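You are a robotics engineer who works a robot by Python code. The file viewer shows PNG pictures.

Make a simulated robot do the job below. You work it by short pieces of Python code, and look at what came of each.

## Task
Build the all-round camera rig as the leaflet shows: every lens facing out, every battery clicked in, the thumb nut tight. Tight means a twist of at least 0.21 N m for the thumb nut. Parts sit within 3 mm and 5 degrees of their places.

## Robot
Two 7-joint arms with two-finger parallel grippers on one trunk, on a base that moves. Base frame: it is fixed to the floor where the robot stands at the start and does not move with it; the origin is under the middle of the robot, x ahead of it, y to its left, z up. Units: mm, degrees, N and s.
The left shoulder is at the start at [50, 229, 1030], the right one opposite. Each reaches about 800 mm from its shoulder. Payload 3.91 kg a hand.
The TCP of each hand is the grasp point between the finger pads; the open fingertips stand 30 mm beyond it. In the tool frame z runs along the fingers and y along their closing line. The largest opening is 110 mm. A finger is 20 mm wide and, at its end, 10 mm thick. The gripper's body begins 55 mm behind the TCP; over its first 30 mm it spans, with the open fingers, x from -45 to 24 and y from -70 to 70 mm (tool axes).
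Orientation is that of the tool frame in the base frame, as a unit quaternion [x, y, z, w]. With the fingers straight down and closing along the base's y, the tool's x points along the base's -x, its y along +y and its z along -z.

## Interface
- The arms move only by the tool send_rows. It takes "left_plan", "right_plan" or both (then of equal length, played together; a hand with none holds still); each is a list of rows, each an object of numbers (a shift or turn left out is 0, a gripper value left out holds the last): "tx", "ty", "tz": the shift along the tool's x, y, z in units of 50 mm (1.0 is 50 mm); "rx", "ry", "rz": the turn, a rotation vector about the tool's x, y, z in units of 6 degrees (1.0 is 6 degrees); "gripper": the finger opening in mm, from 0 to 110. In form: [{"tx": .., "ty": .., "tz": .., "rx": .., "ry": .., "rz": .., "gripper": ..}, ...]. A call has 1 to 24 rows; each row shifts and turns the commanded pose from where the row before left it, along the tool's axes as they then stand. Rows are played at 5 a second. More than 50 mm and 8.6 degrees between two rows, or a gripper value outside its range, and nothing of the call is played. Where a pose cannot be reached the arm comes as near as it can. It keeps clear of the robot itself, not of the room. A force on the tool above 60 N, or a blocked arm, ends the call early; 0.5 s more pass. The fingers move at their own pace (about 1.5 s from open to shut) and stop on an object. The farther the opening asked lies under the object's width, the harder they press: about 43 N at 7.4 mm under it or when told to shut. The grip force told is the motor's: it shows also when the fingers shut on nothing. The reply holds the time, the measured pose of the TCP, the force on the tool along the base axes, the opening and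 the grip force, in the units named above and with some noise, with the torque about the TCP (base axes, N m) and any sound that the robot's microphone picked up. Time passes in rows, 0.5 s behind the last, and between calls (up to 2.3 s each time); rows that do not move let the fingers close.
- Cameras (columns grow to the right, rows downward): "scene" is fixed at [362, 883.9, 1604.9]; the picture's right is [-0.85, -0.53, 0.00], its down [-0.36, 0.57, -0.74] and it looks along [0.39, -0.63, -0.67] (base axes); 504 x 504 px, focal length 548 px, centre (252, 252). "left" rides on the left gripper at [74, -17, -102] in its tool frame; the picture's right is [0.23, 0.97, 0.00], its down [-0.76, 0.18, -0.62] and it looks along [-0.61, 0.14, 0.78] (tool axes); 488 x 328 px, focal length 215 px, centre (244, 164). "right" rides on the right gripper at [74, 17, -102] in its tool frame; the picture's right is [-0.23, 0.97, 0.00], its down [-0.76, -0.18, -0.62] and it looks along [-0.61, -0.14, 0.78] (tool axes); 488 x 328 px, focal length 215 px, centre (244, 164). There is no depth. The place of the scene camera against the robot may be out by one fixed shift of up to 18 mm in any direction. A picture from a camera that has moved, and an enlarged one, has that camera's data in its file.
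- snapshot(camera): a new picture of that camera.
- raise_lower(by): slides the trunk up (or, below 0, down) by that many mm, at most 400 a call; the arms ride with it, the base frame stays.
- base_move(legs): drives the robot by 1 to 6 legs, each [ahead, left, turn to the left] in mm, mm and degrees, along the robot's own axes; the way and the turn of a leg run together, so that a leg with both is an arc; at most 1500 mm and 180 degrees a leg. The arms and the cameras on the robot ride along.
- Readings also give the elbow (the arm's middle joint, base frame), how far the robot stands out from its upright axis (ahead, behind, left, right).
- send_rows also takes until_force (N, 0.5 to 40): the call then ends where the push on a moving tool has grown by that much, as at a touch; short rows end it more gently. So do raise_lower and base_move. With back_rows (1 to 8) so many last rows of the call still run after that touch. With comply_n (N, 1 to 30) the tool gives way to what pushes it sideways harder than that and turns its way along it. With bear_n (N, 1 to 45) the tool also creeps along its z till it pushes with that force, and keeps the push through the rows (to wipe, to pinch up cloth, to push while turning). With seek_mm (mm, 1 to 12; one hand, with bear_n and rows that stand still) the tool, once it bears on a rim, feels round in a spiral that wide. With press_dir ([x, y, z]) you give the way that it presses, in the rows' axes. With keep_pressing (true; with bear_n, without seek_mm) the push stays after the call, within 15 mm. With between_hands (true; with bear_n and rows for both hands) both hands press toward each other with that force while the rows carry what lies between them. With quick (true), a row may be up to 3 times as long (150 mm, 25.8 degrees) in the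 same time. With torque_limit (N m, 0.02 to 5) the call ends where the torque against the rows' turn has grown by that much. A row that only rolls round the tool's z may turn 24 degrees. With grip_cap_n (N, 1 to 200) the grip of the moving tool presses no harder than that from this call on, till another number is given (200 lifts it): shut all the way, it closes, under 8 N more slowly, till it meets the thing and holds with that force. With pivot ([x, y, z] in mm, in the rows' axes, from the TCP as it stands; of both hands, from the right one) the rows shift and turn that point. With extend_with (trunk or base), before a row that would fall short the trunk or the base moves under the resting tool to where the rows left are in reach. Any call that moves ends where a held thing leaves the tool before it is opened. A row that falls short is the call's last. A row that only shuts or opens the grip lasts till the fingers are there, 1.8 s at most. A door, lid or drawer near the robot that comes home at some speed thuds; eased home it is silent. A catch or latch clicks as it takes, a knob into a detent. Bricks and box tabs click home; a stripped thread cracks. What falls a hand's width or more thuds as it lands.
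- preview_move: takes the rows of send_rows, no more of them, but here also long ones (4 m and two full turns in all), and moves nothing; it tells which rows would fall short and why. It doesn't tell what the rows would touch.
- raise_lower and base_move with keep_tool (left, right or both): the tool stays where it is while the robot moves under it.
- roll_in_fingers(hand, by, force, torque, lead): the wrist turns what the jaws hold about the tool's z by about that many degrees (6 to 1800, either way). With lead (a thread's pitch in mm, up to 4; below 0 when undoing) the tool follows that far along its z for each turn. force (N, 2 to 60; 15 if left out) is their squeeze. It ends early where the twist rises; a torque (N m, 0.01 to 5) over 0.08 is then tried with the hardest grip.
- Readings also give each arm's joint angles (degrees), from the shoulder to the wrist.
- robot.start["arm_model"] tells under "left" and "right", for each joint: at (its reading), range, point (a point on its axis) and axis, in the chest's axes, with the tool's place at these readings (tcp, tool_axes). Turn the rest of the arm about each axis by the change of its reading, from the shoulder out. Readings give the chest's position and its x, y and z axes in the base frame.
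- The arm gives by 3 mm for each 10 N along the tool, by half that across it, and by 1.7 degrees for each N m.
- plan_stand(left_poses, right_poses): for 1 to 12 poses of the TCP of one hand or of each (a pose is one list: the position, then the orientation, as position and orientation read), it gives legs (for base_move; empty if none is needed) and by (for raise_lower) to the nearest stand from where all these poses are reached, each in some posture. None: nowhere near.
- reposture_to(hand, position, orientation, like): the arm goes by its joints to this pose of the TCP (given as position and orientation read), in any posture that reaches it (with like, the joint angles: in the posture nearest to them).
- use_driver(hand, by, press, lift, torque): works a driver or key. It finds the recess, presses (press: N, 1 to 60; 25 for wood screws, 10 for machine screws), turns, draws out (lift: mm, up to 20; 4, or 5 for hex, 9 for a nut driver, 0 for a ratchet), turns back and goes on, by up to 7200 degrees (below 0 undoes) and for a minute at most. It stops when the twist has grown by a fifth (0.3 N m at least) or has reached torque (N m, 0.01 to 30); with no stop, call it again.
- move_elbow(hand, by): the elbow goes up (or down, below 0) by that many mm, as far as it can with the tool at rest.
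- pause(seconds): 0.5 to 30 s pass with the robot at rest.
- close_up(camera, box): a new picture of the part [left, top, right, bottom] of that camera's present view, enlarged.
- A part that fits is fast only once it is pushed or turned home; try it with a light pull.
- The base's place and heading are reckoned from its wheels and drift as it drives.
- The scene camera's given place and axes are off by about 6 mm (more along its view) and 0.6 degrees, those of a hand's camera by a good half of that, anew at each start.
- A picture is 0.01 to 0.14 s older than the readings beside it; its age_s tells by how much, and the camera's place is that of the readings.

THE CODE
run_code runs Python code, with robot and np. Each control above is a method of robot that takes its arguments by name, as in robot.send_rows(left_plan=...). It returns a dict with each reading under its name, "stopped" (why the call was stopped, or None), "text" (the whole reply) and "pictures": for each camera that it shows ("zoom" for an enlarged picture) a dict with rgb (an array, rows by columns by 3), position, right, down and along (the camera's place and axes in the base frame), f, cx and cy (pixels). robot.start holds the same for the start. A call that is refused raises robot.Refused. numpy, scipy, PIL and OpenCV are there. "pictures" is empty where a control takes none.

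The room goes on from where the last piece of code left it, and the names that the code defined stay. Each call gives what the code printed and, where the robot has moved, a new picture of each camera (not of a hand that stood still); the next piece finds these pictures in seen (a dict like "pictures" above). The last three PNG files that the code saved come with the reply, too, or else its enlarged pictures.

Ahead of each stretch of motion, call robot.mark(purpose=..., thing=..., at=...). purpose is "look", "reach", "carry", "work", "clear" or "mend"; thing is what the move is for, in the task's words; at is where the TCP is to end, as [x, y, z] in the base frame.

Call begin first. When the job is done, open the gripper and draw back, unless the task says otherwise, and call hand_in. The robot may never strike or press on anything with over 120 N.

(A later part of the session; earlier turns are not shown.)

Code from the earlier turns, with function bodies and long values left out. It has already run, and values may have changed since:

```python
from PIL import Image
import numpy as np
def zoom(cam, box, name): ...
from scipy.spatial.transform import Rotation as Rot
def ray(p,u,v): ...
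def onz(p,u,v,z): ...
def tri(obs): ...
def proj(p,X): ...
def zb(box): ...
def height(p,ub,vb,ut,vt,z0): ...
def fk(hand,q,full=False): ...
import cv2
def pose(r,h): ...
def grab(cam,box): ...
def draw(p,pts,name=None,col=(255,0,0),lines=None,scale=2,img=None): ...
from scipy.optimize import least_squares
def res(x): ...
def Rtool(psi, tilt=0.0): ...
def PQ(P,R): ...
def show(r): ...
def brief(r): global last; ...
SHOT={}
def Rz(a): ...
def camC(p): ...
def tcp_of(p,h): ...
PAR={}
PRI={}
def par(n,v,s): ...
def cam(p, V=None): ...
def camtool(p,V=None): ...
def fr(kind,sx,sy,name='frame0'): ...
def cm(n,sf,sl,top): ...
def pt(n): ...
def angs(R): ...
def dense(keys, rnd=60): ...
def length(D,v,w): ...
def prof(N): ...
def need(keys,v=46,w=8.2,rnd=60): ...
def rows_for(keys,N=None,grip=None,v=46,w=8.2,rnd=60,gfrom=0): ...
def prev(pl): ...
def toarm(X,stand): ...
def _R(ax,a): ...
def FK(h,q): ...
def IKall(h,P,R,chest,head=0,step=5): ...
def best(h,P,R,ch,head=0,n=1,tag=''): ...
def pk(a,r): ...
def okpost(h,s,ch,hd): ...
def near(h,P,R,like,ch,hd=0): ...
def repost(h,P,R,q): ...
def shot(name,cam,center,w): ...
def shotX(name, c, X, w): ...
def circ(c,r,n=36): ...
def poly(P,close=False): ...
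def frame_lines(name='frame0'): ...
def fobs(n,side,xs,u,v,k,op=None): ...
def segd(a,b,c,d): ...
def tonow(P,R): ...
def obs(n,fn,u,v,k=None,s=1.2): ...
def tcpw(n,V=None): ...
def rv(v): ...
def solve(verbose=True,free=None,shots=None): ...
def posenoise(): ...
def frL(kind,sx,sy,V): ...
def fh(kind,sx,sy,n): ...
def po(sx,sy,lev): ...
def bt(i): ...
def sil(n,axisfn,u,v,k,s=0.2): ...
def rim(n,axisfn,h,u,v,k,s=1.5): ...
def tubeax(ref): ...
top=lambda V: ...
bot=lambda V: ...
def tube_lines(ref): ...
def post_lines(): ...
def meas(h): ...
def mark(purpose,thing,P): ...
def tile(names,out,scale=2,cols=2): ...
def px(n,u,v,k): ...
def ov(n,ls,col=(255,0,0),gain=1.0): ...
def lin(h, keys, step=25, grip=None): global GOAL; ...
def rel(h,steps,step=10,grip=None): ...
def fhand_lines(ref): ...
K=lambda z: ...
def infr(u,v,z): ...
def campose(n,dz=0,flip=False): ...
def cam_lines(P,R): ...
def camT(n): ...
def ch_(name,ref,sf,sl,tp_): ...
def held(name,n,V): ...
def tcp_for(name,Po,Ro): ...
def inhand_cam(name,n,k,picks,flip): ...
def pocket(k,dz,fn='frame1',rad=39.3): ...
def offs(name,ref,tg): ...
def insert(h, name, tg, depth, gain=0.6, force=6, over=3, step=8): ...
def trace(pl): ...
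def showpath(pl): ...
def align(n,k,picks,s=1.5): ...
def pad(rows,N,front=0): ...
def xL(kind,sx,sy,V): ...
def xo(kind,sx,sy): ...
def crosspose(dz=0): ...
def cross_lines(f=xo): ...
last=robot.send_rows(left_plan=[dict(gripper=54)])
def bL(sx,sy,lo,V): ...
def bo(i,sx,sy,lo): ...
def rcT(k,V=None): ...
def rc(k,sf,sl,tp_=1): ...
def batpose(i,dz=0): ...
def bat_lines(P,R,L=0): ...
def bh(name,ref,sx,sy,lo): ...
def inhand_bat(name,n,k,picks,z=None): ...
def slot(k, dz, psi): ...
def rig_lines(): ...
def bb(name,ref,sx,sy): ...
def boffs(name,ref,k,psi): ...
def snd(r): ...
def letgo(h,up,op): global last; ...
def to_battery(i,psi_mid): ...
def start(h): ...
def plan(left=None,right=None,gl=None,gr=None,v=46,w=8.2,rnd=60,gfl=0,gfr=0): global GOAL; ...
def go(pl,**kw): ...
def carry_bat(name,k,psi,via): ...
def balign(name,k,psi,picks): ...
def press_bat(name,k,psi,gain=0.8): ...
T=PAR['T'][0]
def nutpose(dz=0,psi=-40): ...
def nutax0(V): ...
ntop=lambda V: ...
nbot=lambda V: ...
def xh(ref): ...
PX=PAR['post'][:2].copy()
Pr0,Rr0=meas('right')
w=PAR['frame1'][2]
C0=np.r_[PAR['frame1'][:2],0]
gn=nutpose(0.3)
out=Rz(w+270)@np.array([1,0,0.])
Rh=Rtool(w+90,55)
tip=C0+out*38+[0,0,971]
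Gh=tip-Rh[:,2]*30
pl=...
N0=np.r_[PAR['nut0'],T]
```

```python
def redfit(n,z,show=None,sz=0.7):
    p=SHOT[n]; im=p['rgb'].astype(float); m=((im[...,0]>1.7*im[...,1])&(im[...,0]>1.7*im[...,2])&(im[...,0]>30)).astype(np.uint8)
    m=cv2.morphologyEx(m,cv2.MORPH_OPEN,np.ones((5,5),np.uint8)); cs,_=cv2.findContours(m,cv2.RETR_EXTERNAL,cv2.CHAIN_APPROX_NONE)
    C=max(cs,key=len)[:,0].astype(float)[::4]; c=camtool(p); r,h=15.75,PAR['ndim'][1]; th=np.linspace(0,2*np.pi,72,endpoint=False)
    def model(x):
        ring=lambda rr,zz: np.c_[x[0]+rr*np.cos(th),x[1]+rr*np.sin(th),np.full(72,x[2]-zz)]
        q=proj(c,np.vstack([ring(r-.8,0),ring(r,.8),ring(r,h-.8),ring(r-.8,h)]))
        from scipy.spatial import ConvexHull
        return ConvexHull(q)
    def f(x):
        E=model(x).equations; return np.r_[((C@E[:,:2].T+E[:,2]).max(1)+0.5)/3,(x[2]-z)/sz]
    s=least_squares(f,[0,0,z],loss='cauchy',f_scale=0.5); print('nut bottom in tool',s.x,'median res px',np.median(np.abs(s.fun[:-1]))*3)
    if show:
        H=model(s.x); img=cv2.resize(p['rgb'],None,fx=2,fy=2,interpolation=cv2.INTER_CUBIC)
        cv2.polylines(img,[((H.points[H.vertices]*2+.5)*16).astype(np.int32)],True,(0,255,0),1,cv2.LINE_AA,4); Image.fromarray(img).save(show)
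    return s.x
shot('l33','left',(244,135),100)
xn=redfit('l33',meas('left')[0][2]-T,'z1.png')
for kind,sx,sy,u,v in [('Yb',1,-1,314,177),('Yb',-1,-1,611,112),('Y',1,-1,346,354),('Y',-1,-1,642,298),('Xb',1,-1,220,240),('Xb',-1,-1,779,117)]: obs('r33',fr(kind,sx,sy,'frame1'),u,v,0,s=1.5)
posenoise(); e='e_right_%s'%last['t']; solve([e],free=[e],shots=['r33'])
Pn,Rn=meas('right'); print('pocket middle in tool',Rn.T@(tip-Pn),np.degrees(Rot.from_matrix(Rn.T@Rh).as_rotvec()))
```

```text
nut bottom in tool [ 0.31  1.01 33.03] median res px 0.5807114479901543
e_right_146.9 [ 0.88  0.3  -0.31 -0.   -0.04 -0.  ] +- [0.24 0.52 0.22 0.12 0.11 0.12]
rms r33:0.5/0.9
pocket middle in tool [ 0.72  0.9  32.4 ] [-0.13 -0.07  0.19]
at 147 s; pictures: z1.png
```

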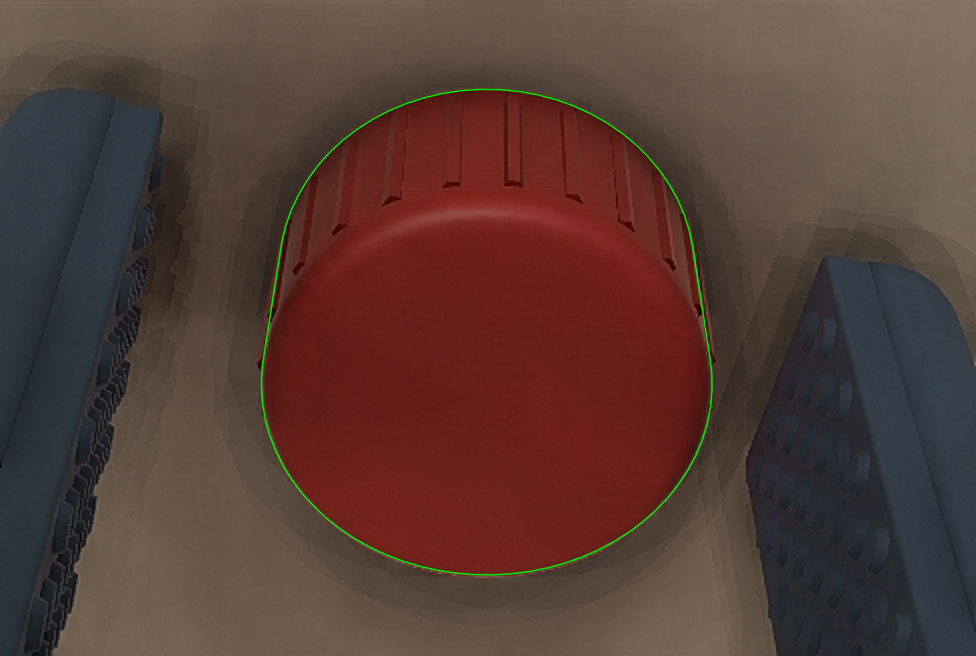

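```python
r=brief(robot.send_rows(left_plan=[dict(tx=0.0),dict(gripper=24)],right_plan=[dict(ty=0.6/50),dict(gripper=42)]))
par('hN',[0.2,0,33.4,0,0,0,0],[1,.3,1,.3,.3,.01,1e-3])
Pl0,Rl0=meas('left'); hv=tcp_for('hN',np.r_[PX,1056+6],Rz(-71))
pl=plan(left=[(Pl0+[-6,0,50],Rl0),(np.array([900,440,1110.]),Rtool(-55)),(np.r_[hv[0][:2]+[2,1],1122],hv[1]),hv],rnd=[25,90,15],v=40)
showpath(pl); prev(pl)
```

```text
t 148.2 stopped: None
  left [1004.8, 480.7, 894.7] F [0.4, -0.4, 0.1] T [0.01, -0.01, -0.03] op 30.7 ff 43.0 q [75.6, 17.3, -88.8, 26.8, 86.8, -76.3, -21.3]
  right [754.9, 274.6, 990.0] F [0.5, 0.6, 2.4] T [-0.01, 0.08, 0.0] op 48.5 ff 36.9 q [60.2, 25.1, -70.4, 84.5, 114.2, -70.9, -72.4]
   {"left joints allow a turn about the tool's z of": [150.0, -190.0], "right joints allow a turn about the tool's z of": [270.0, -100.0], 'robot x, y, heading': [334.9, 317.9, -9.6], 'chest position': [337.3, 317.0, 1230.2]} {}
0 l [1004  485  894] -40 
1 l [1002  485  909] -40 
2 l [997 484 938] -41 
3 l [982 478 971] -43 
4 l [ 963  470 1003] -46 
5 l [ 945  461 1034] -49 
6 l [ 924  451 1063] -51 
7 l [ 899  438 1087] -55 
8 l [ 870  422 1104] -58 
9 l [ 839  404 1114] -61 
10 l [ 808  385 1117] -64 
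11 l [ 776  365 1119] -67 
12 l [ 746  347 1122] -70 
13 l [ 734  340 1107] -71 
14 l [ 733  339 1096] -71 
14 rows: every row is in reach
at 148 s; pictures: scene, right, left
```

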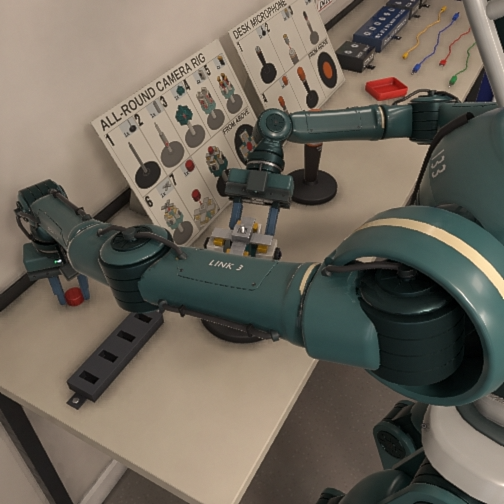

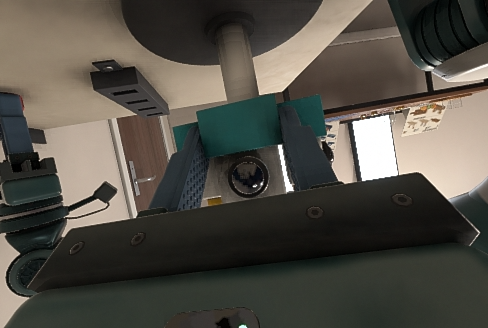

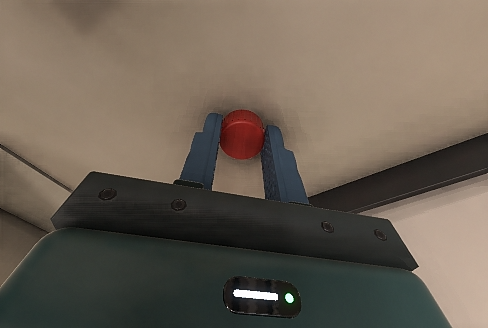

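```python
shot('l34','left',(244,135),100); xn=redfit('l34',33.5); PAR['hN'][:3]=xn; PRI['hN']=(np.r_[xn,0,0,0,0],np.array([.4,.2,.6,.3,.3,.01,1e-3]))
hv=tcp_for('hN',np.r_[PX,1056+6],Rz(-28))
pl=plan(left=[(Pl0+[-6,0,50],Rl0),(np.array([900,440,1110.]),Rtool(-34)),(np.r_[hv[0][:2]+[2,1],1122],hv[1]),hv],rnd=[25,90,15],v=38)
mark('carry','thumb nut',hv[0]-[0,0,8])
r=go(pl)
shotX('l35','left',np.r_[PX,1035],200); shotX('s35','scene',np.r_[PX,1058],84)
def nut_lines(ref):
    P,R=held('hN',ref,PAR); return poly([P+R@q for q in circ([0,0,.5],15.7)])+poly([P+R@q for q in circ([0,0,16.85],15.7)])
par('cross1',[PX[0],PX[1],19,1029.8],[1,1,2,1])
def x1(kind,sx,sy): return lambda V: V['cross1'][[0,1,3]]+Rz(V['cross1'][2])@xL(kind,sx,sy,V)
ls=nut_lines('l35')+cross_lines(x1)+poly(circ(po(0,0,3)(PAR),2.9,18))
tile([ov('s35',ls),ov('l35',ls)],'z1.png')
```

```text
nut bottom in tool [ 0.34 -0.29 33.07] median res px 0.7329387324734853
t 151.6 stopped: None
  left [735.4, 335.4, 1096.1] F [-0.5, 0.1, -0.2] T [0.01, -0.02, 0.04] op 30.7 ff 42.3 q [94.9, 31.6, -85.3, 112.1, 96.5, -95.1, 62.2]
  right [754.9, 274.6, 990.0] F [-0.4, 0.4, 3.5] T [0.07, 0.04, 0.01] op 48.5 ff 37.5 q [60.0, 25.1, -70.3, 84.4, 114.1, -70.9, -72.5]
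   {"left joints allow a turn about the tool's z of": [230.0, -110.0], 'robot x, y, heading': [334.9, 317.9, -9.6], 'chest position': [335.8, 319.0, 1231.5]} {}
  err left [0.4  0.98 0.68] [ 0.01 -0.1  -0.19] angs [-28.19   0.09   0.05]
at 152 s; pictures: scene, left, z1.png
```

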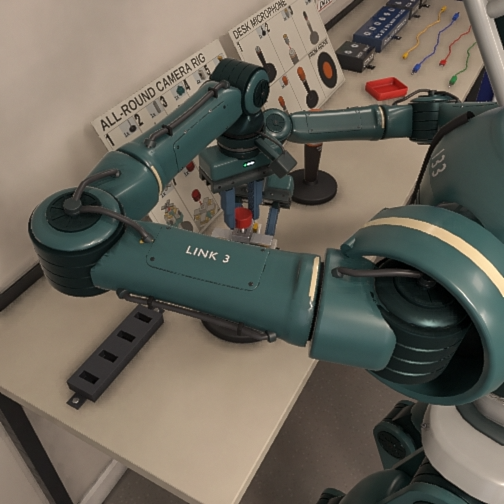

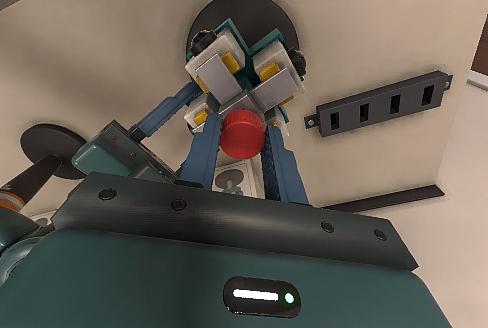

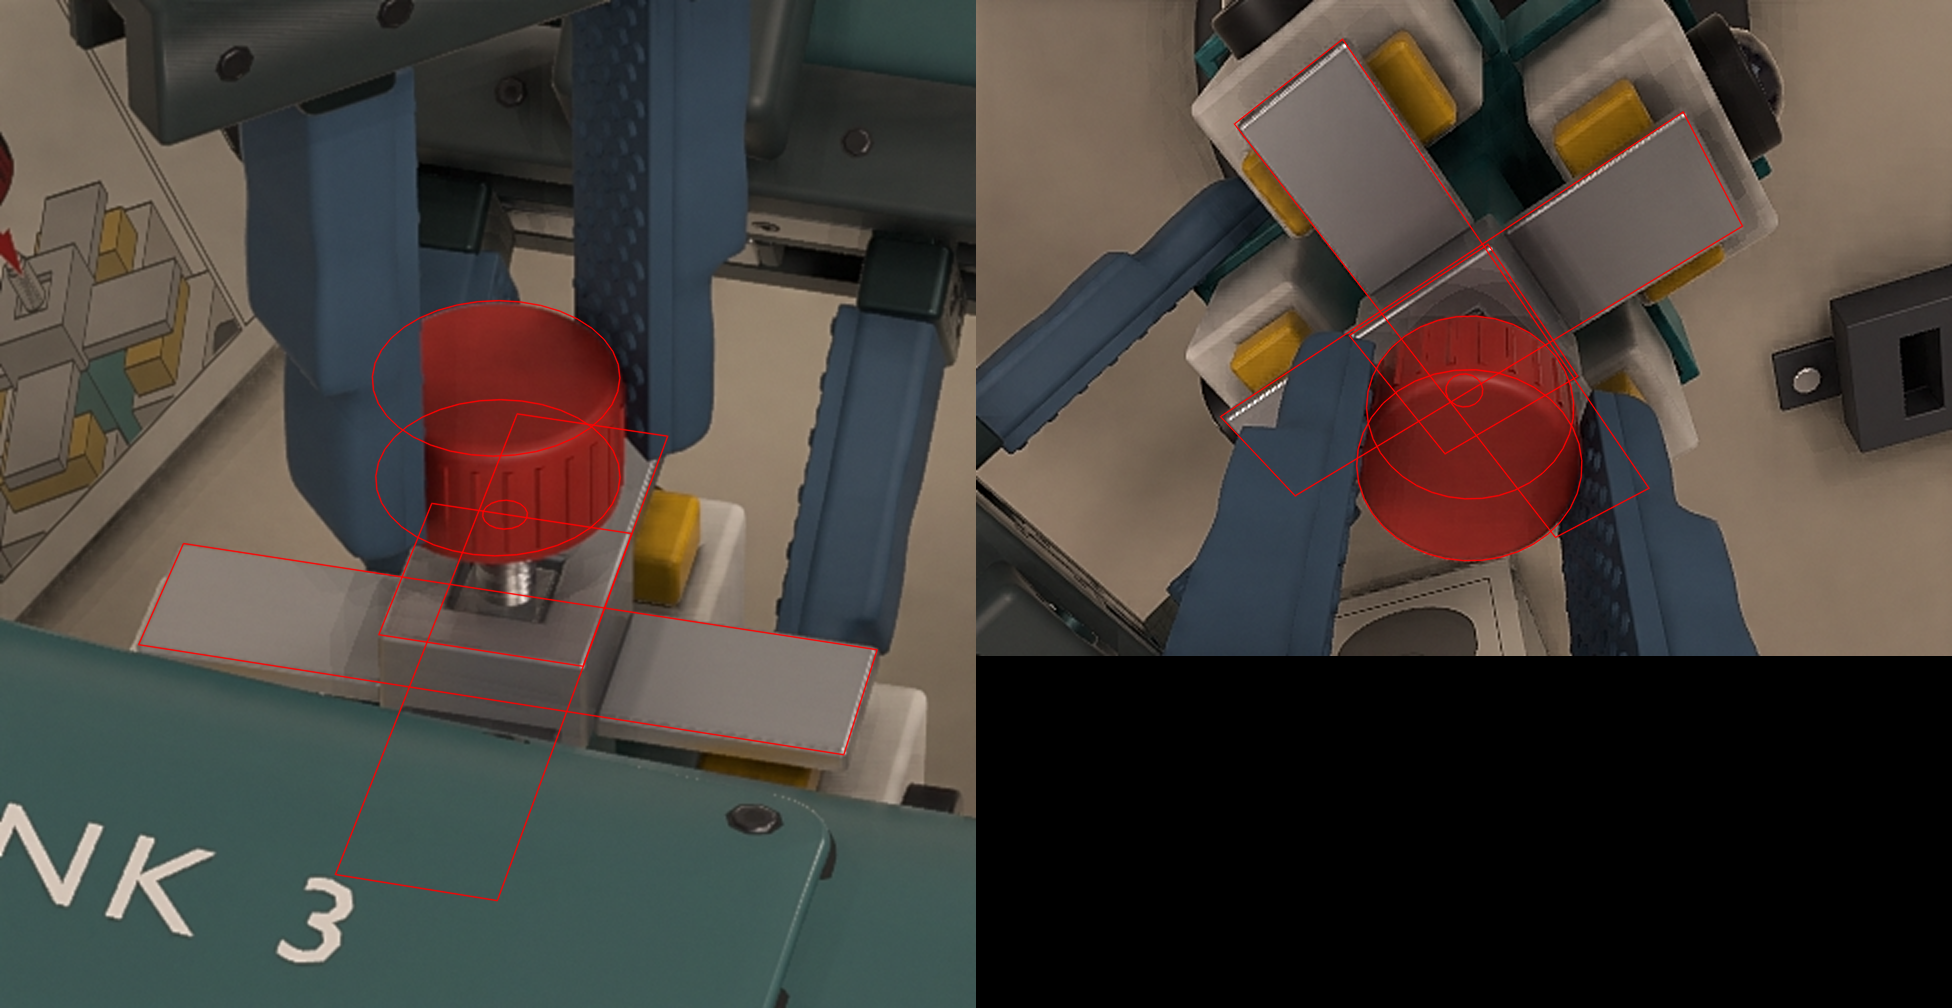

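```python
def nutax(V):
    P,R=held('hN','l35',V); return P,R[:,2],15.7
for u,v in [(623,400),(623,470)]: sil('s35',nutax,u,v,0)
rim('s35',nutax,ntop,498,301,0,s=2); rim('s35',nutax,nbot,502,561,0,s=2)
for kind,sx,sy,u,v in [('X',1,-1,184,545),('X',1,1,140,646),('X',-1,-1,876,651),('X',-1,1,845,754),('hub',1,1,379,635),('hub',-1,1,583,667)]: obs('s35',x1(kind,sx,sy),u,v,0,s=1.5)
for kind,sx,sy,u,v in [('X',-1,-1,1240,128),('X',-1,1,1343,44),('Y',-1,1,1682,115),('Y',1,1,1741,228),('Y',-1,-1,1225,419),('hub',-1,1,1490,248),('hub',-1,-1,1354,337)]: obs('l35',x1(kind,sx,sy),u,v,1,s=1.5)
for u,v in [(1468,562),(1357,470),(1581,465)]: rim('l35',nutax,ntop,u,v,1,s=1.5)
rim('l35',nutax,nbot,1470,316,1)
posenoise(); e='e_left_%s'%last['t']; solve(['hN','cross1',e],free=['hN','cross1',e],shots=['s35','l35'])
offs('hN','l35',(np.r_[PX,1056.],Rz(-28)))
from scipy.ndimage import map_coordinates
for n in ('r7_post','r10c','r6_frame'):
    c=cam(SHOT[n]); d=c['position'][:2]-PX; d/=np.linalg.norm(d); zs=np.arange(1043.5,1053.5,0.05); g=SHOT[n]['rgb'].astype(float).mean(2); best_=0
    for a in (-35,-20,0,20,35):
        q=proj(c,np.c_[np.tile(PX+3.7*(Rz(a)[:2,:2]@d),(len(zs),1)),zs]); s=map_coordinates(g,[q[:,1],q[:,0]],order=3); s=s-np.polyval(np.polyfit(zs-1048,s,3),zs-1048)
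        ps=np.arange(0.6,2.5,0.01); best_=best_+np.array([abs((s*np.hanning(len(s))*np.exp(2j*np.pi*zs/p)).sum()) for p in ps])
    print(n,'pitch',ps[np.argmax(best_)])
```

```text
hN [ 0.18 -0.22 33.25  0.02 -0.01  0.    0.  ] +- [0.27 0.15 0.42 0.29 0.3  0.01 0.  ]
cross1 [ 733.22  337.64   19.16 1029.45] +- [0.3  0.42 0.22 0.46]
e_left_151.6 [-0.59 -0.21 -0.06 -0.02  0.03 -0.01] +- [0.29 0.4  0.48 0.12 0.12 0.12]
rms s35:0.4/1.0 l35:0.5/1.2
offset in target axes [-0.34  0.55  6.1 ] rot [ 0.02 -0.07 -0.24]
r7_post pitch 1.2400000000000007
r10c pitch 1.1400000000000006
r6_frame pitch 1.4500000000000006
at 152 s; pictures: none, as the robot has not moved
```

```python
tg=(np.r_[PX,1056.],Rz(-28.1))
r=insert('left','hN',tg,5,gain=0.7,force=4,over=2,step=2)
shotX('s36','scene',np.r_[PX,1058],84); tile([ov('s36',nut_lines('l35')+cross_lines(x1))],'z1.png')
```

```text
t 153.1 stopped: stopped in row 5 (left hand): the force on the tool changed by as much as was asked; the commanded pose now lies on the row's line, as far along as the tool got
  left [735.1, 334.5, 1091.2] F [0.6, -0.2, 0.4] T [0.0, 0.02, -0.03] op 30.7 ff 42.0 q [94.4, 31.5, -85.6, 112.0, 95.9, -94.8, 62.6]
  right [754.9, 274.7, 990.1] F [0.3, 0.8, 0.8] T [0.05, 0.0, -0.04] op 48.5 ff 37.0 q [60.1, 25.1, -70.3, 84.5, 114.0, -70.9, -72.4]
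   {"left joints allow a turn about the tool's z of": [230.0, -110.0], 'robot x, y, heading': [334.9, 317.9, -9.6], 'chest position': [335.9, 319.0, 1231.4], 'stopped in row 5 (left hand)': "the force on the tool changed by as much as was asked; the commanded pose now lies on the row's line, as far along as the tool got"} {}
  err left [ 0.29 -0.04  8.91] [-0.1  -0.09  0.39] angs [-27.71   0.12  -0.02]
object at [0.24 0.23 1.91]
at 153 s; pictures: scene, left, z1.png
```

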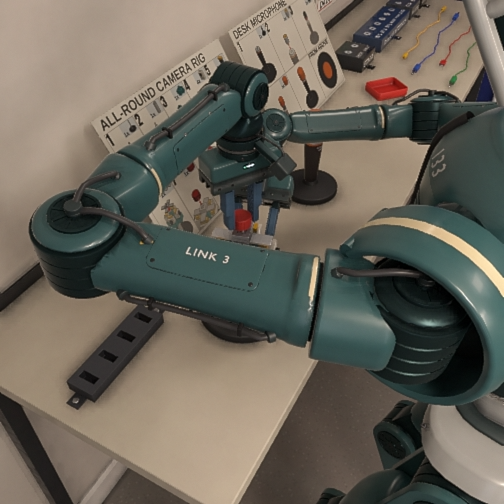

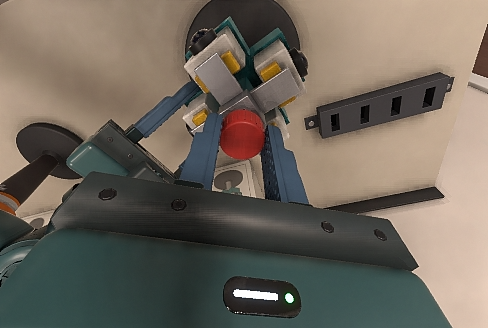

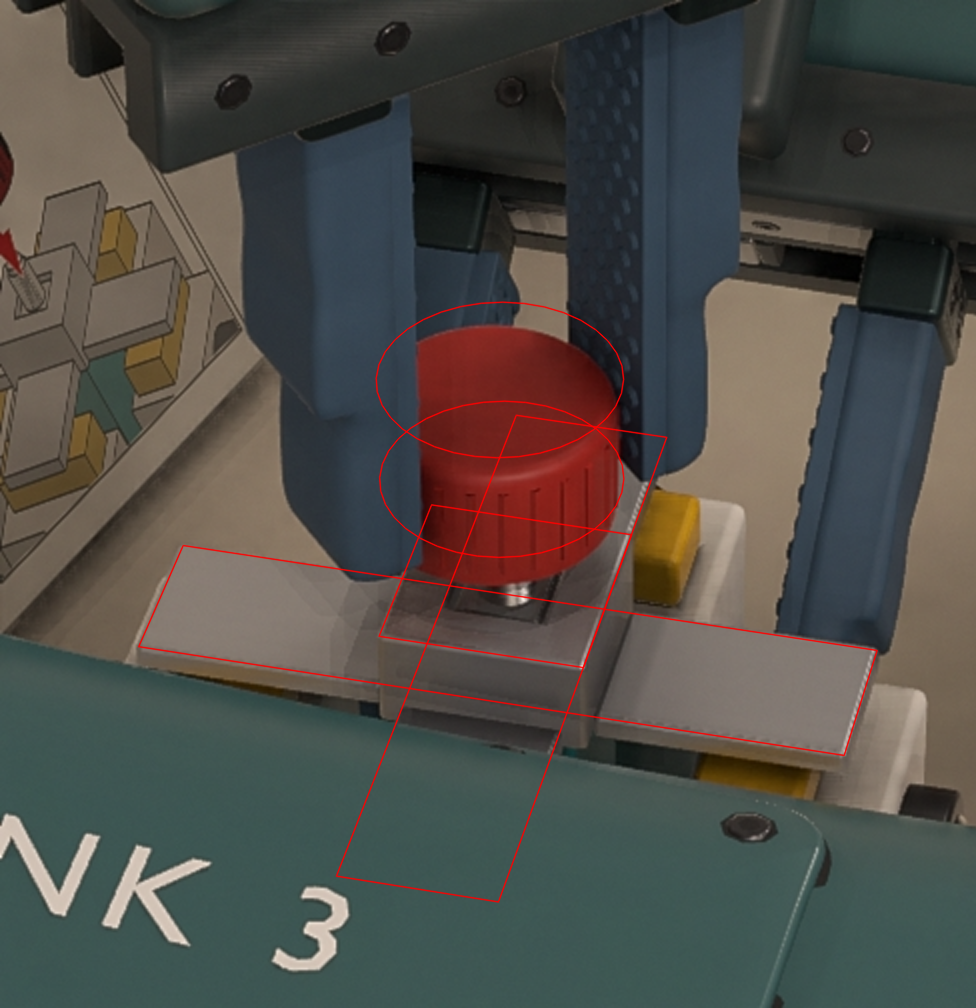

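```python
shotX('l36','left',np.r_[PX,1035],200)
ls=nut_lines('l36')+cross_lines(x1)+poly(circ(po(0,0,3)(PAR),2.9,18))
tile([ov('s36',[],gain=1.3),ov('l36',ls)],'z1.png')
```

```text
at 153 s; pictures: z1.png
```

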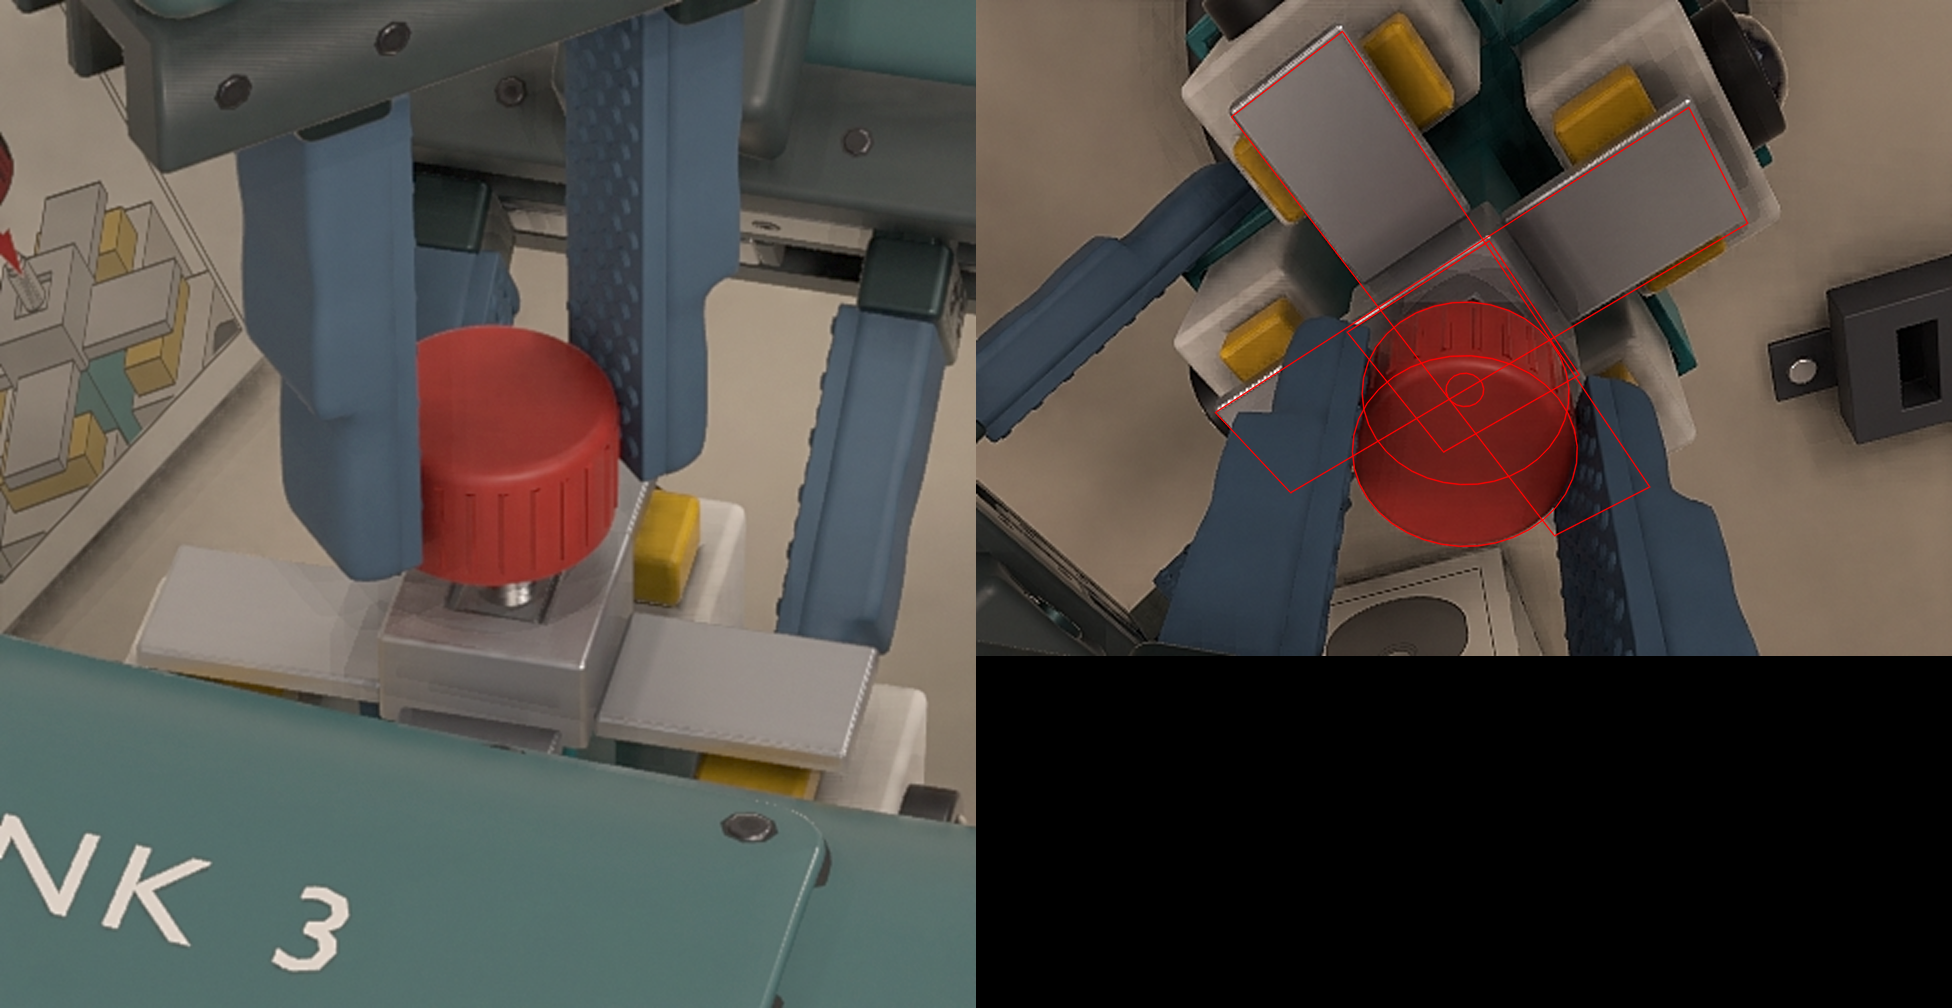

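```python
def nutax2(V):
    P,R=held('hN','l36',V); return P,R[:,2],15.7
for u,v in [(619,430),(618,490)]: sil('s36',nutax2,u,v,0)
rim('s36',nutax2,ntop,495,325,0,s=2); rim('s36',nutax2,nbot,498,584,0,s=2)
for kind,sx,sy,u,v in [('X',-1,-1,1232,112),('X',-1,1,1339,28),('Y',-1,1,1688,101),('Y',1,1,1748,219),('Y',-1,-1,1217,410),('hub',-1,1,1488,237)]: obs('l36',x1(kind,sx,sy),u,v,1,s=1.5)
posenoise(); e='e_left_%s'%last['t']; solve([e],free=[e],shots=['s36','l36'])
offs('hN','l36',(np.r_[PX,1056.],Rz(-28)))
a=SHOT['s35']['rgb'][270:340,190:330]; b=SHOT['s36']['rgb'][270:340,190:330]
Image.fromarray(cv2.resize(np.vstack([a,b]),None,fx=6,fy=6,interpolation=cv2.INTER_CUBIC)).save('z1.png')
```

```text
e_left_153.1 [ 0.72  0.01 -0.38 -0.03 -0.   -0.03] +- [0.17 0.21 0.39 0.12 0.12 0.11]
rms l36:0.6/1.3 s36:0.7/1.1
offset in target axes [0.82 0.52 1.49] rot [-0.01 -0.12  0.23]
at 153 s; pictures: z1.png
```

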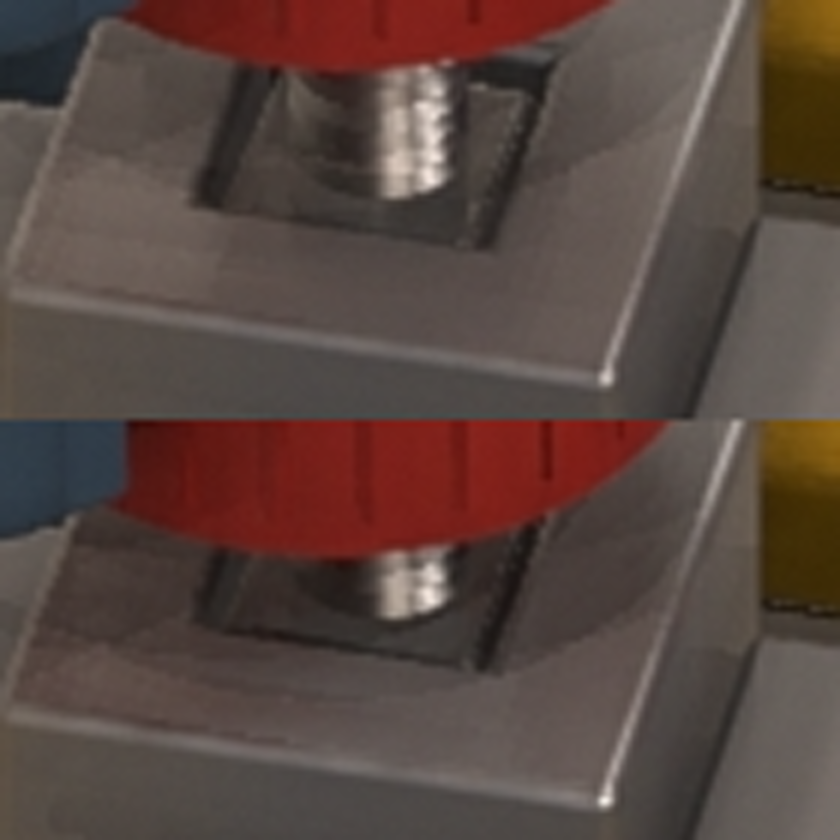

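```python
def nutz():
    Pn,Rn=meas('left'); d=Pn+Rn@PAR['hN'][:3]-np.r_[PX,1056.]; print('nut bottom from stud tip',d,'psi',np.round(angs(Rn),1)); return d
mark('work','thumb nut',meas('left')[0]-[0,0,13])
r=brief(robot.send_rows(left_plan=[dict(tx=0.65/50,ty=-0.42/50)]+[dict(tx=0.0)]*5,bear_n=5))
nutz()
shotX('s37','scene',np.r_[PX,1058],84); tile([ov('s37',cross_lines(x1)+poly(circ(np.r_[PX,1056.5],15.7))+poly(circ(np.r_[PX,1056+16.85],15.7)))],'z1.png')
```

```text
t 154.4 stopped: None
  left [733.4, 333.3, 1084.8] F [-4.6, 1.2, 7.7] T [-0.01, 0.09, 0.02] op 30.7 ff 43.0 q [93.6, 31.7, -86.0, 112.4, 95.3, -94.3, 62.6]
  right [754.6, 274.8, 990.3] F [0.4, -0.2, 0.0] T [0.01, 0.0, -0.08] op 48.5 ff 37.4 q [60.1, 25.1, -70.3, 84.5, 113.9, -70.8, -72.3]
   {"left joints allow a turn about the tool's z of": [230.0, -110.0], 'robot x, y, heading': [334.8, 317.9, -9.6], 'chest position': [335.8, 316.6, 1230.1]} {'left_mean force': [-2.02, 0.49, 0.92], 'right_mean force': [0.65, 0.33, -0.01]}
nut bottom from stud tip [-1.17 -0.47 -4.81] psi [-27.8  -0.1  -0.1]
at 154 s; pictures: scene, left, z1.png
```

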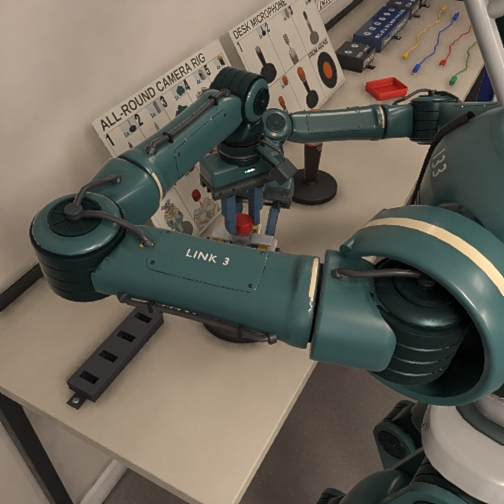

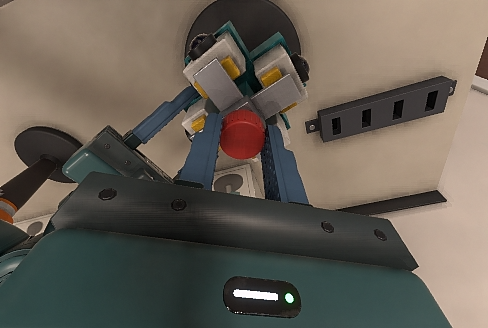

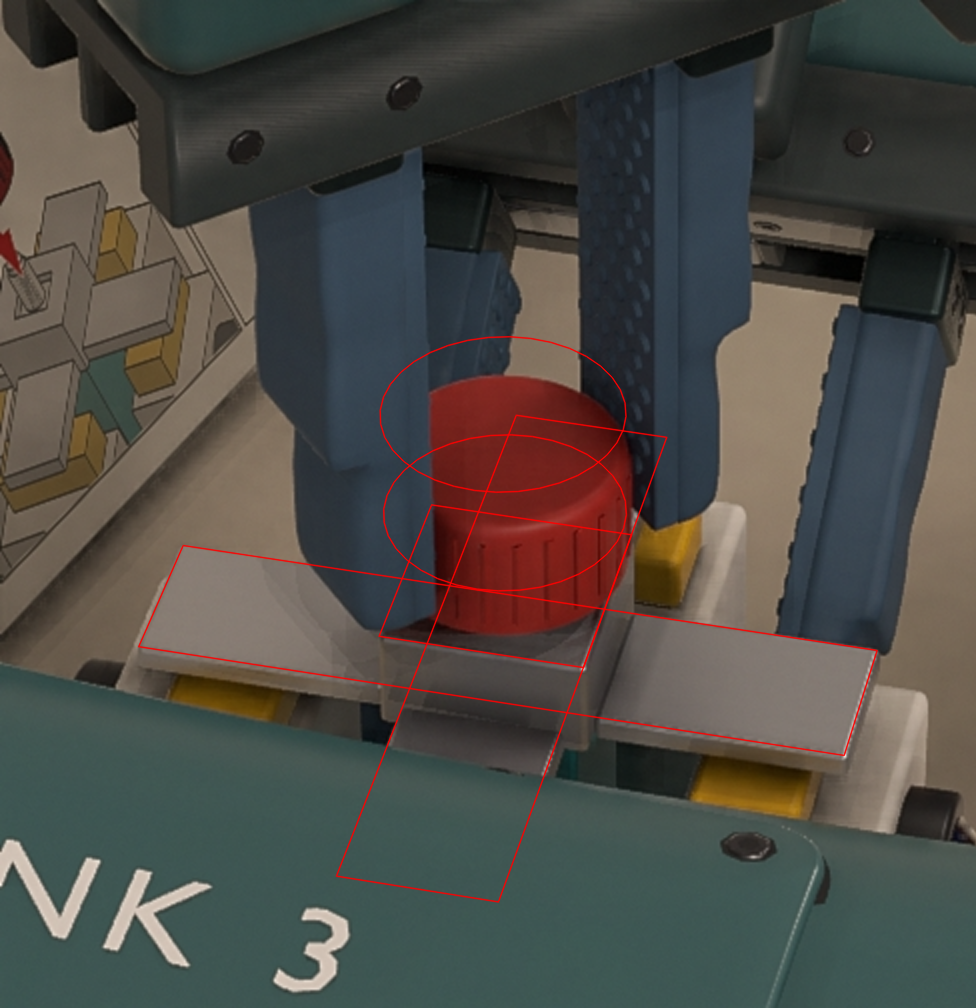

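```python
Pn,Rn=meas('left'); t=Rn.T@np.array([-0.6,0.15,0])/50
r=brief(robot.send_rows(left_plan=[dict(tx=float(t[0]),ty=float(t[1]))]+[dict(rz=2.0)]+[dict(rz=3.9)]*8+[dict(rz=2.0)],bear_n=5,torque_limit=0.15))
nutz()
shotX('s38','scene',np.r_[PX,1058],84); tile([ov('s38',cross_lines(x1)+poly(circ(np.r_[PX,1050.5],15.7))+poly(circ(np.r_[PX,1050+16.85],15.7)))],'z1.png')
```

```text
t 157.2 stopped: None
  left [733.3, 333.4, 1082.7] F [1.0, -3.1, 3.6] T [0.09, 0.03, 0.03] op 30.7 ff 42.5 q [86.9, 30.8, -78.6, 112.5, 91.1, -100.0, -148.0]
  right [754.8, 274.6, 990.1] F [0.8, 0.5, -0.2] T [0.0, 0.03, -0.03] op 48.5 ff 37.3 q [60.1, 25.1, -70.3, 84.5, 114.0, -70.9, -72.3]
   {"left joints allow a turn about the tool's z of": [20.0, -320.0], 'robot x, y, heading': [334.9, 317.9, -9.6], 'chest position': [337.2, 316.8, 1232.1]} {}
nut bottom from stud tip [ 0.05 -1.27 -5.53] psi [121.1  -0.2  -0.1]
at 157 s; pictures: scene, left, z1.png
```

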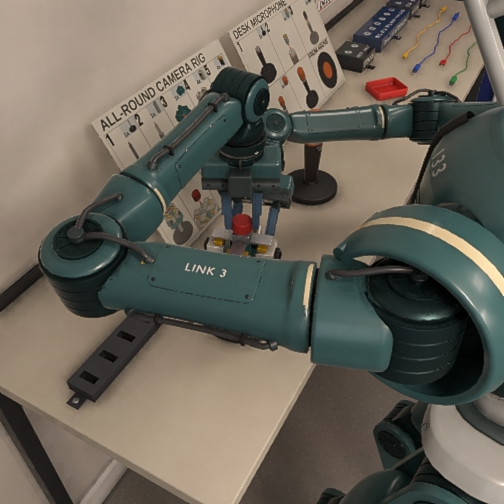

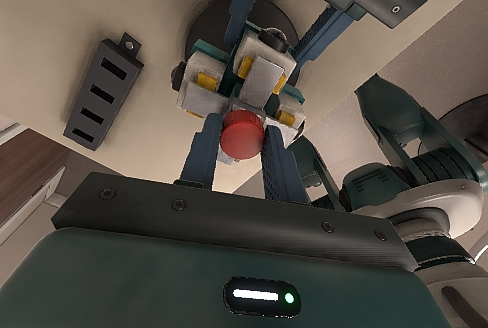

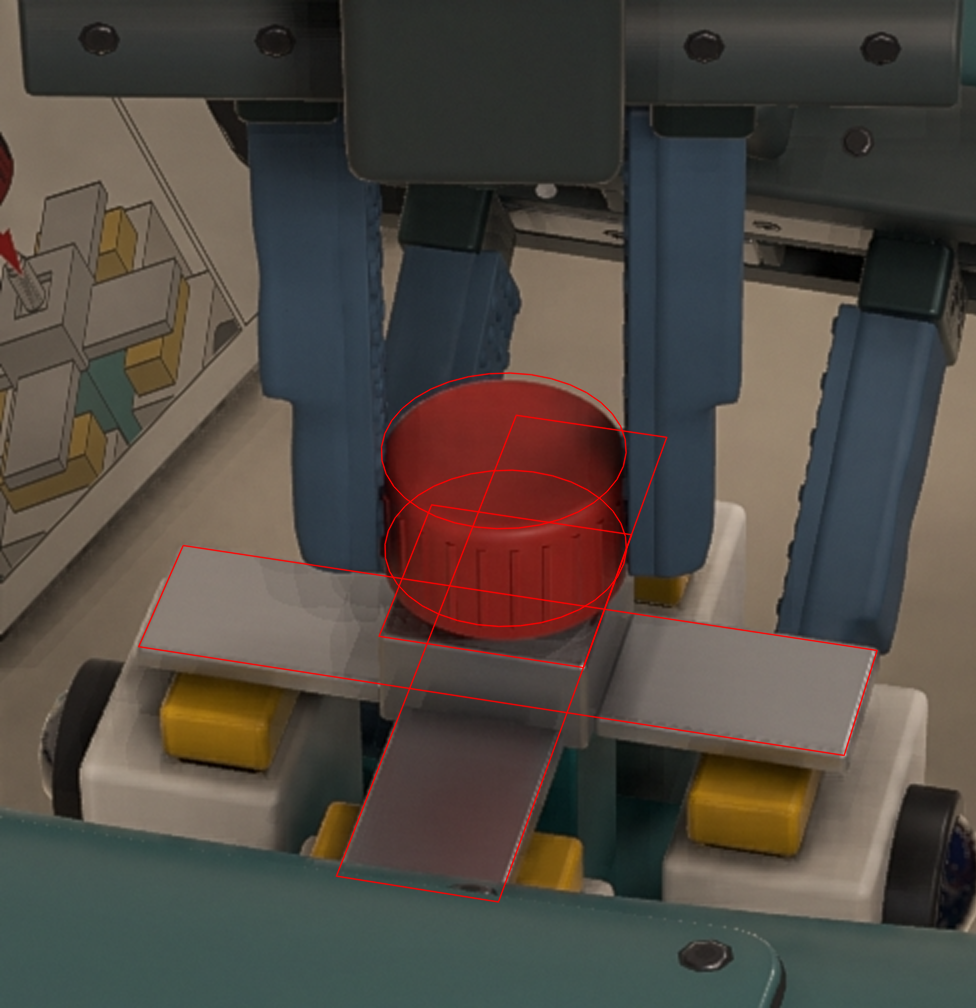

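```python
Pn,Rn=meas('left'); t=Rn.T@np.array([0.1,-0.25,1.0])/50
last=robot.send_rows(left_plan=[dict(tx=float(t[0]),ty=float(t[1]),tz=float(t[2]))]); print(last['left_wrist_force'],last['left_position'])
r=brief(robot.roll_in_fingers(hand='left',by=1700,force=15,torque=0.3,lead=1.25))
print(r['text'][:200],'...',r['text'][-500:])
nutz()
shotX('s39','scene',np.r_[PX,1058],84); tile([ov('s39',cross_lines(x1)+poly(circ(np.r_[PX,1044.7],15.7))+poly(circ(np.r_[PX,1044.2+16.85],15.7)))],'z1.png')
```

```text
[1.1, -3.6, 2.9] [733.3, 333.4, 1082.7]
t 216.9 stopped: None
  left [734.9, 333.6, 1081.4] F [-0.1, -0.1, -0.3] T [0.0, 0.04, -0.03] op 48.1 ff 0.2 q [76.8, 28.2, -67.5, 113.0, 84.4, -109.3, -148.9]
  right [754.8, 274.6, 990.1] F [0.7, 1.0, -0.3] T [0.01, 0.05, -0.01] op 48.5 ff 37.8 q [60.1, 25.1, -70.3, 84.4, 114.0, -71.0, -72.3]
   {'robot x, y, heading': [334.9, 317.9, -9.6], 'chest position': [337.4, 317.1, 1232.0], 'fingers rolled': 900.0, 'strokes': 6} {'left_mean force': [0.17, -0.07, -0.05], 'right_mean force': [-0.06, -0.02, 0.26]}
t: 216.9
left_position: [734.9, 333.6, 1081.4]
left_orientation: [0.866, -0.499, 0.007, -0.003]
left_wrist_force: [-0.1, -0.1, -0.3]
left_mean force: [0.17, -0.07, -0.05]
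left_ft_torque: [0.0, 0.04, - ... right_mean force: [-0.06, -0.02, 0.26]
right_ft_torque: [0.01, 0.05, -0.01]
right_opening: 48.5
right_finger_force: 37.8
right_joint angles: [60.1, 25.1, -70.3, 84.4, 114.0, -71.0, -72.3]
right_elbow: [579.6, -70.6, 1090.6]
trunk travel left (down, up): [-451.0, 52.0]
robot x, y, heading: [334.9, 317.9, -9.6]
stands out: [551.0, 295.0, 425.0, 414.0]
chest position: [337.4, 317.1, 1232.0]
chest axes: [[0.9862, -0.1656, 0.0], [0.1656, 0.9862, 0.0], [0.0, 0.0, 1.0]]
fingers rolled: 900.0
strokes: 6
nut bottom from stud tip [ 0.48 -0.19 -8.18] psi [120.2  -0.5  -0.7]
at 217 s; pictures: scene, left, z1.png
```

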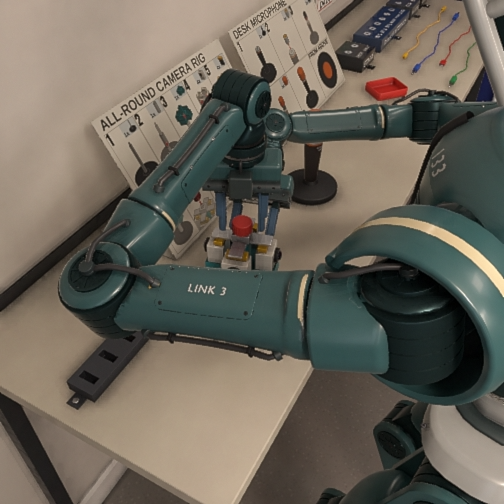

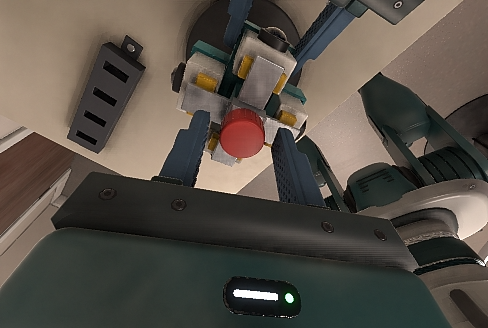

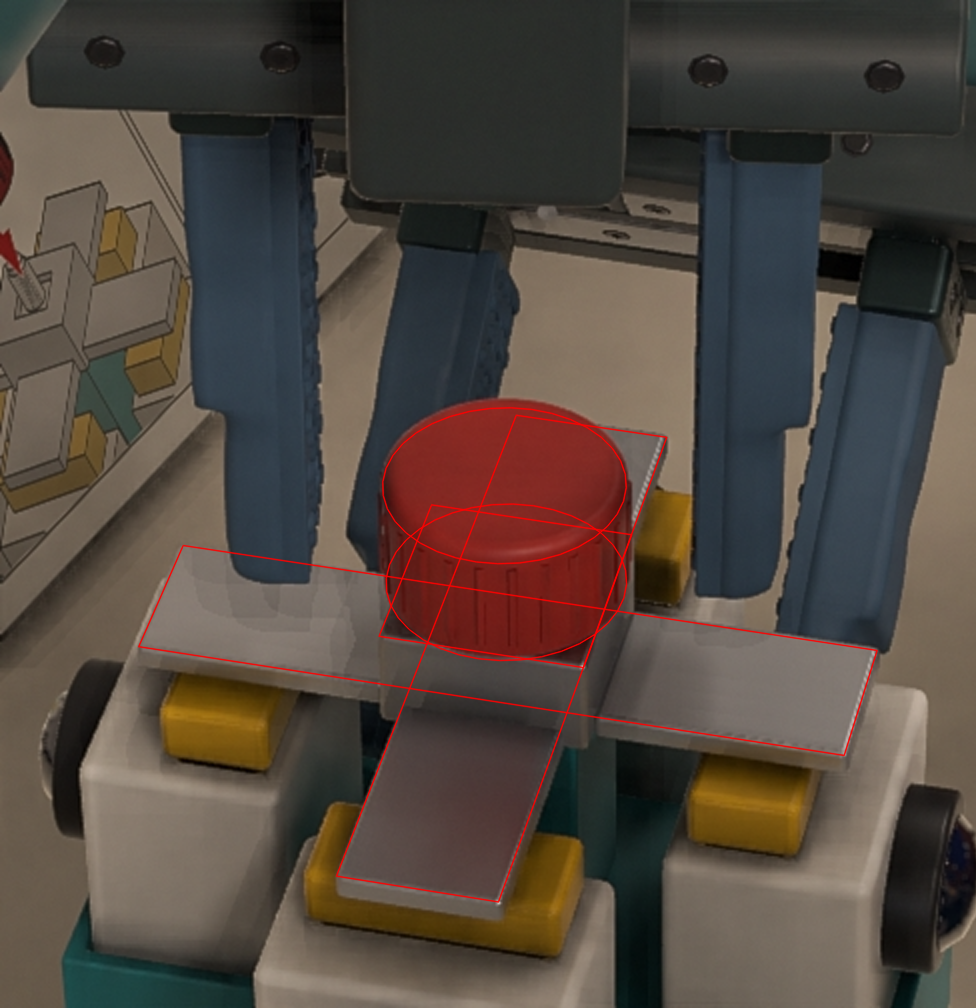

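```python
r=brief(robot.roll_in_fingers(hand='left',by=750,force=15,torque=0.3,lead=1.25))
print(r['text'][-400:])
nutz()
shotX('s40','scene',np.r_[PX,1058],84); tile([ov('s40',cross_lines(x1)+poly(circ(np.r_[PX,1044.7],15.7))+poly(circ(np.r_[PX,1044.2+16.85],15.7)))],'z1.png')
```

```text
t 261.8 stopped: the twist at the wrist rose to the torque asked for
  left [735.0, 333.6, 1081.0] F [-0.1, -0.7, 0.5] T [-0.02, 0.0, -0.03] op 47.7 ff 0.0 q [70.2, 25.3, -60.0, 112.8, 79.9, -116.0, 22.6]
  right [754.9, 274.6, 990.0] F [-0.3, -0.8, 0.4] T [-0.01, 0.08, -0.01] op 48.5 ff 37.9 q [60.1, 25.0, -70.3, 84.4, 114.0, -71.0, -72.3]
   {'robot x, y, heading': [334.9, 317.9, -9.6], 'chest position': [337.4, 317.1, 1232.0], 'fingers rolled': 364.0, 'strokes': 5} {'left_mean force': [0.11, 0.06, -0.08], 'right_mean force': [0.12, -0.13, 0.16]}
84.4, 114.0, -71.0, -72.3]
right_elbow: [579.6, -70.6, 1090.6]
trunk travel left (down, up): [-451.0, 52.0]
robot x, y, heading: [334.9, 317.9, -9.6]
stands out: [552.0, 295.0, 413.0, 414.0]
chest position: [337.4, 317.1, 1232.0]
chest axes: [[0.9862, -0.1656, 0.0], [0.1656, 0.9862, 0.0], [0.0, 0.0, 1.0]]
fingers rolled: 364.0
strokes: 5
stopped: the twist at the wrist rose to the torque asked for
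nut bottom from stud tip [ 0.1  -0.58 -7.99] psi [-67.1   0.1   0.5]
at 262 s; pictures: scene, left, z1.png
```

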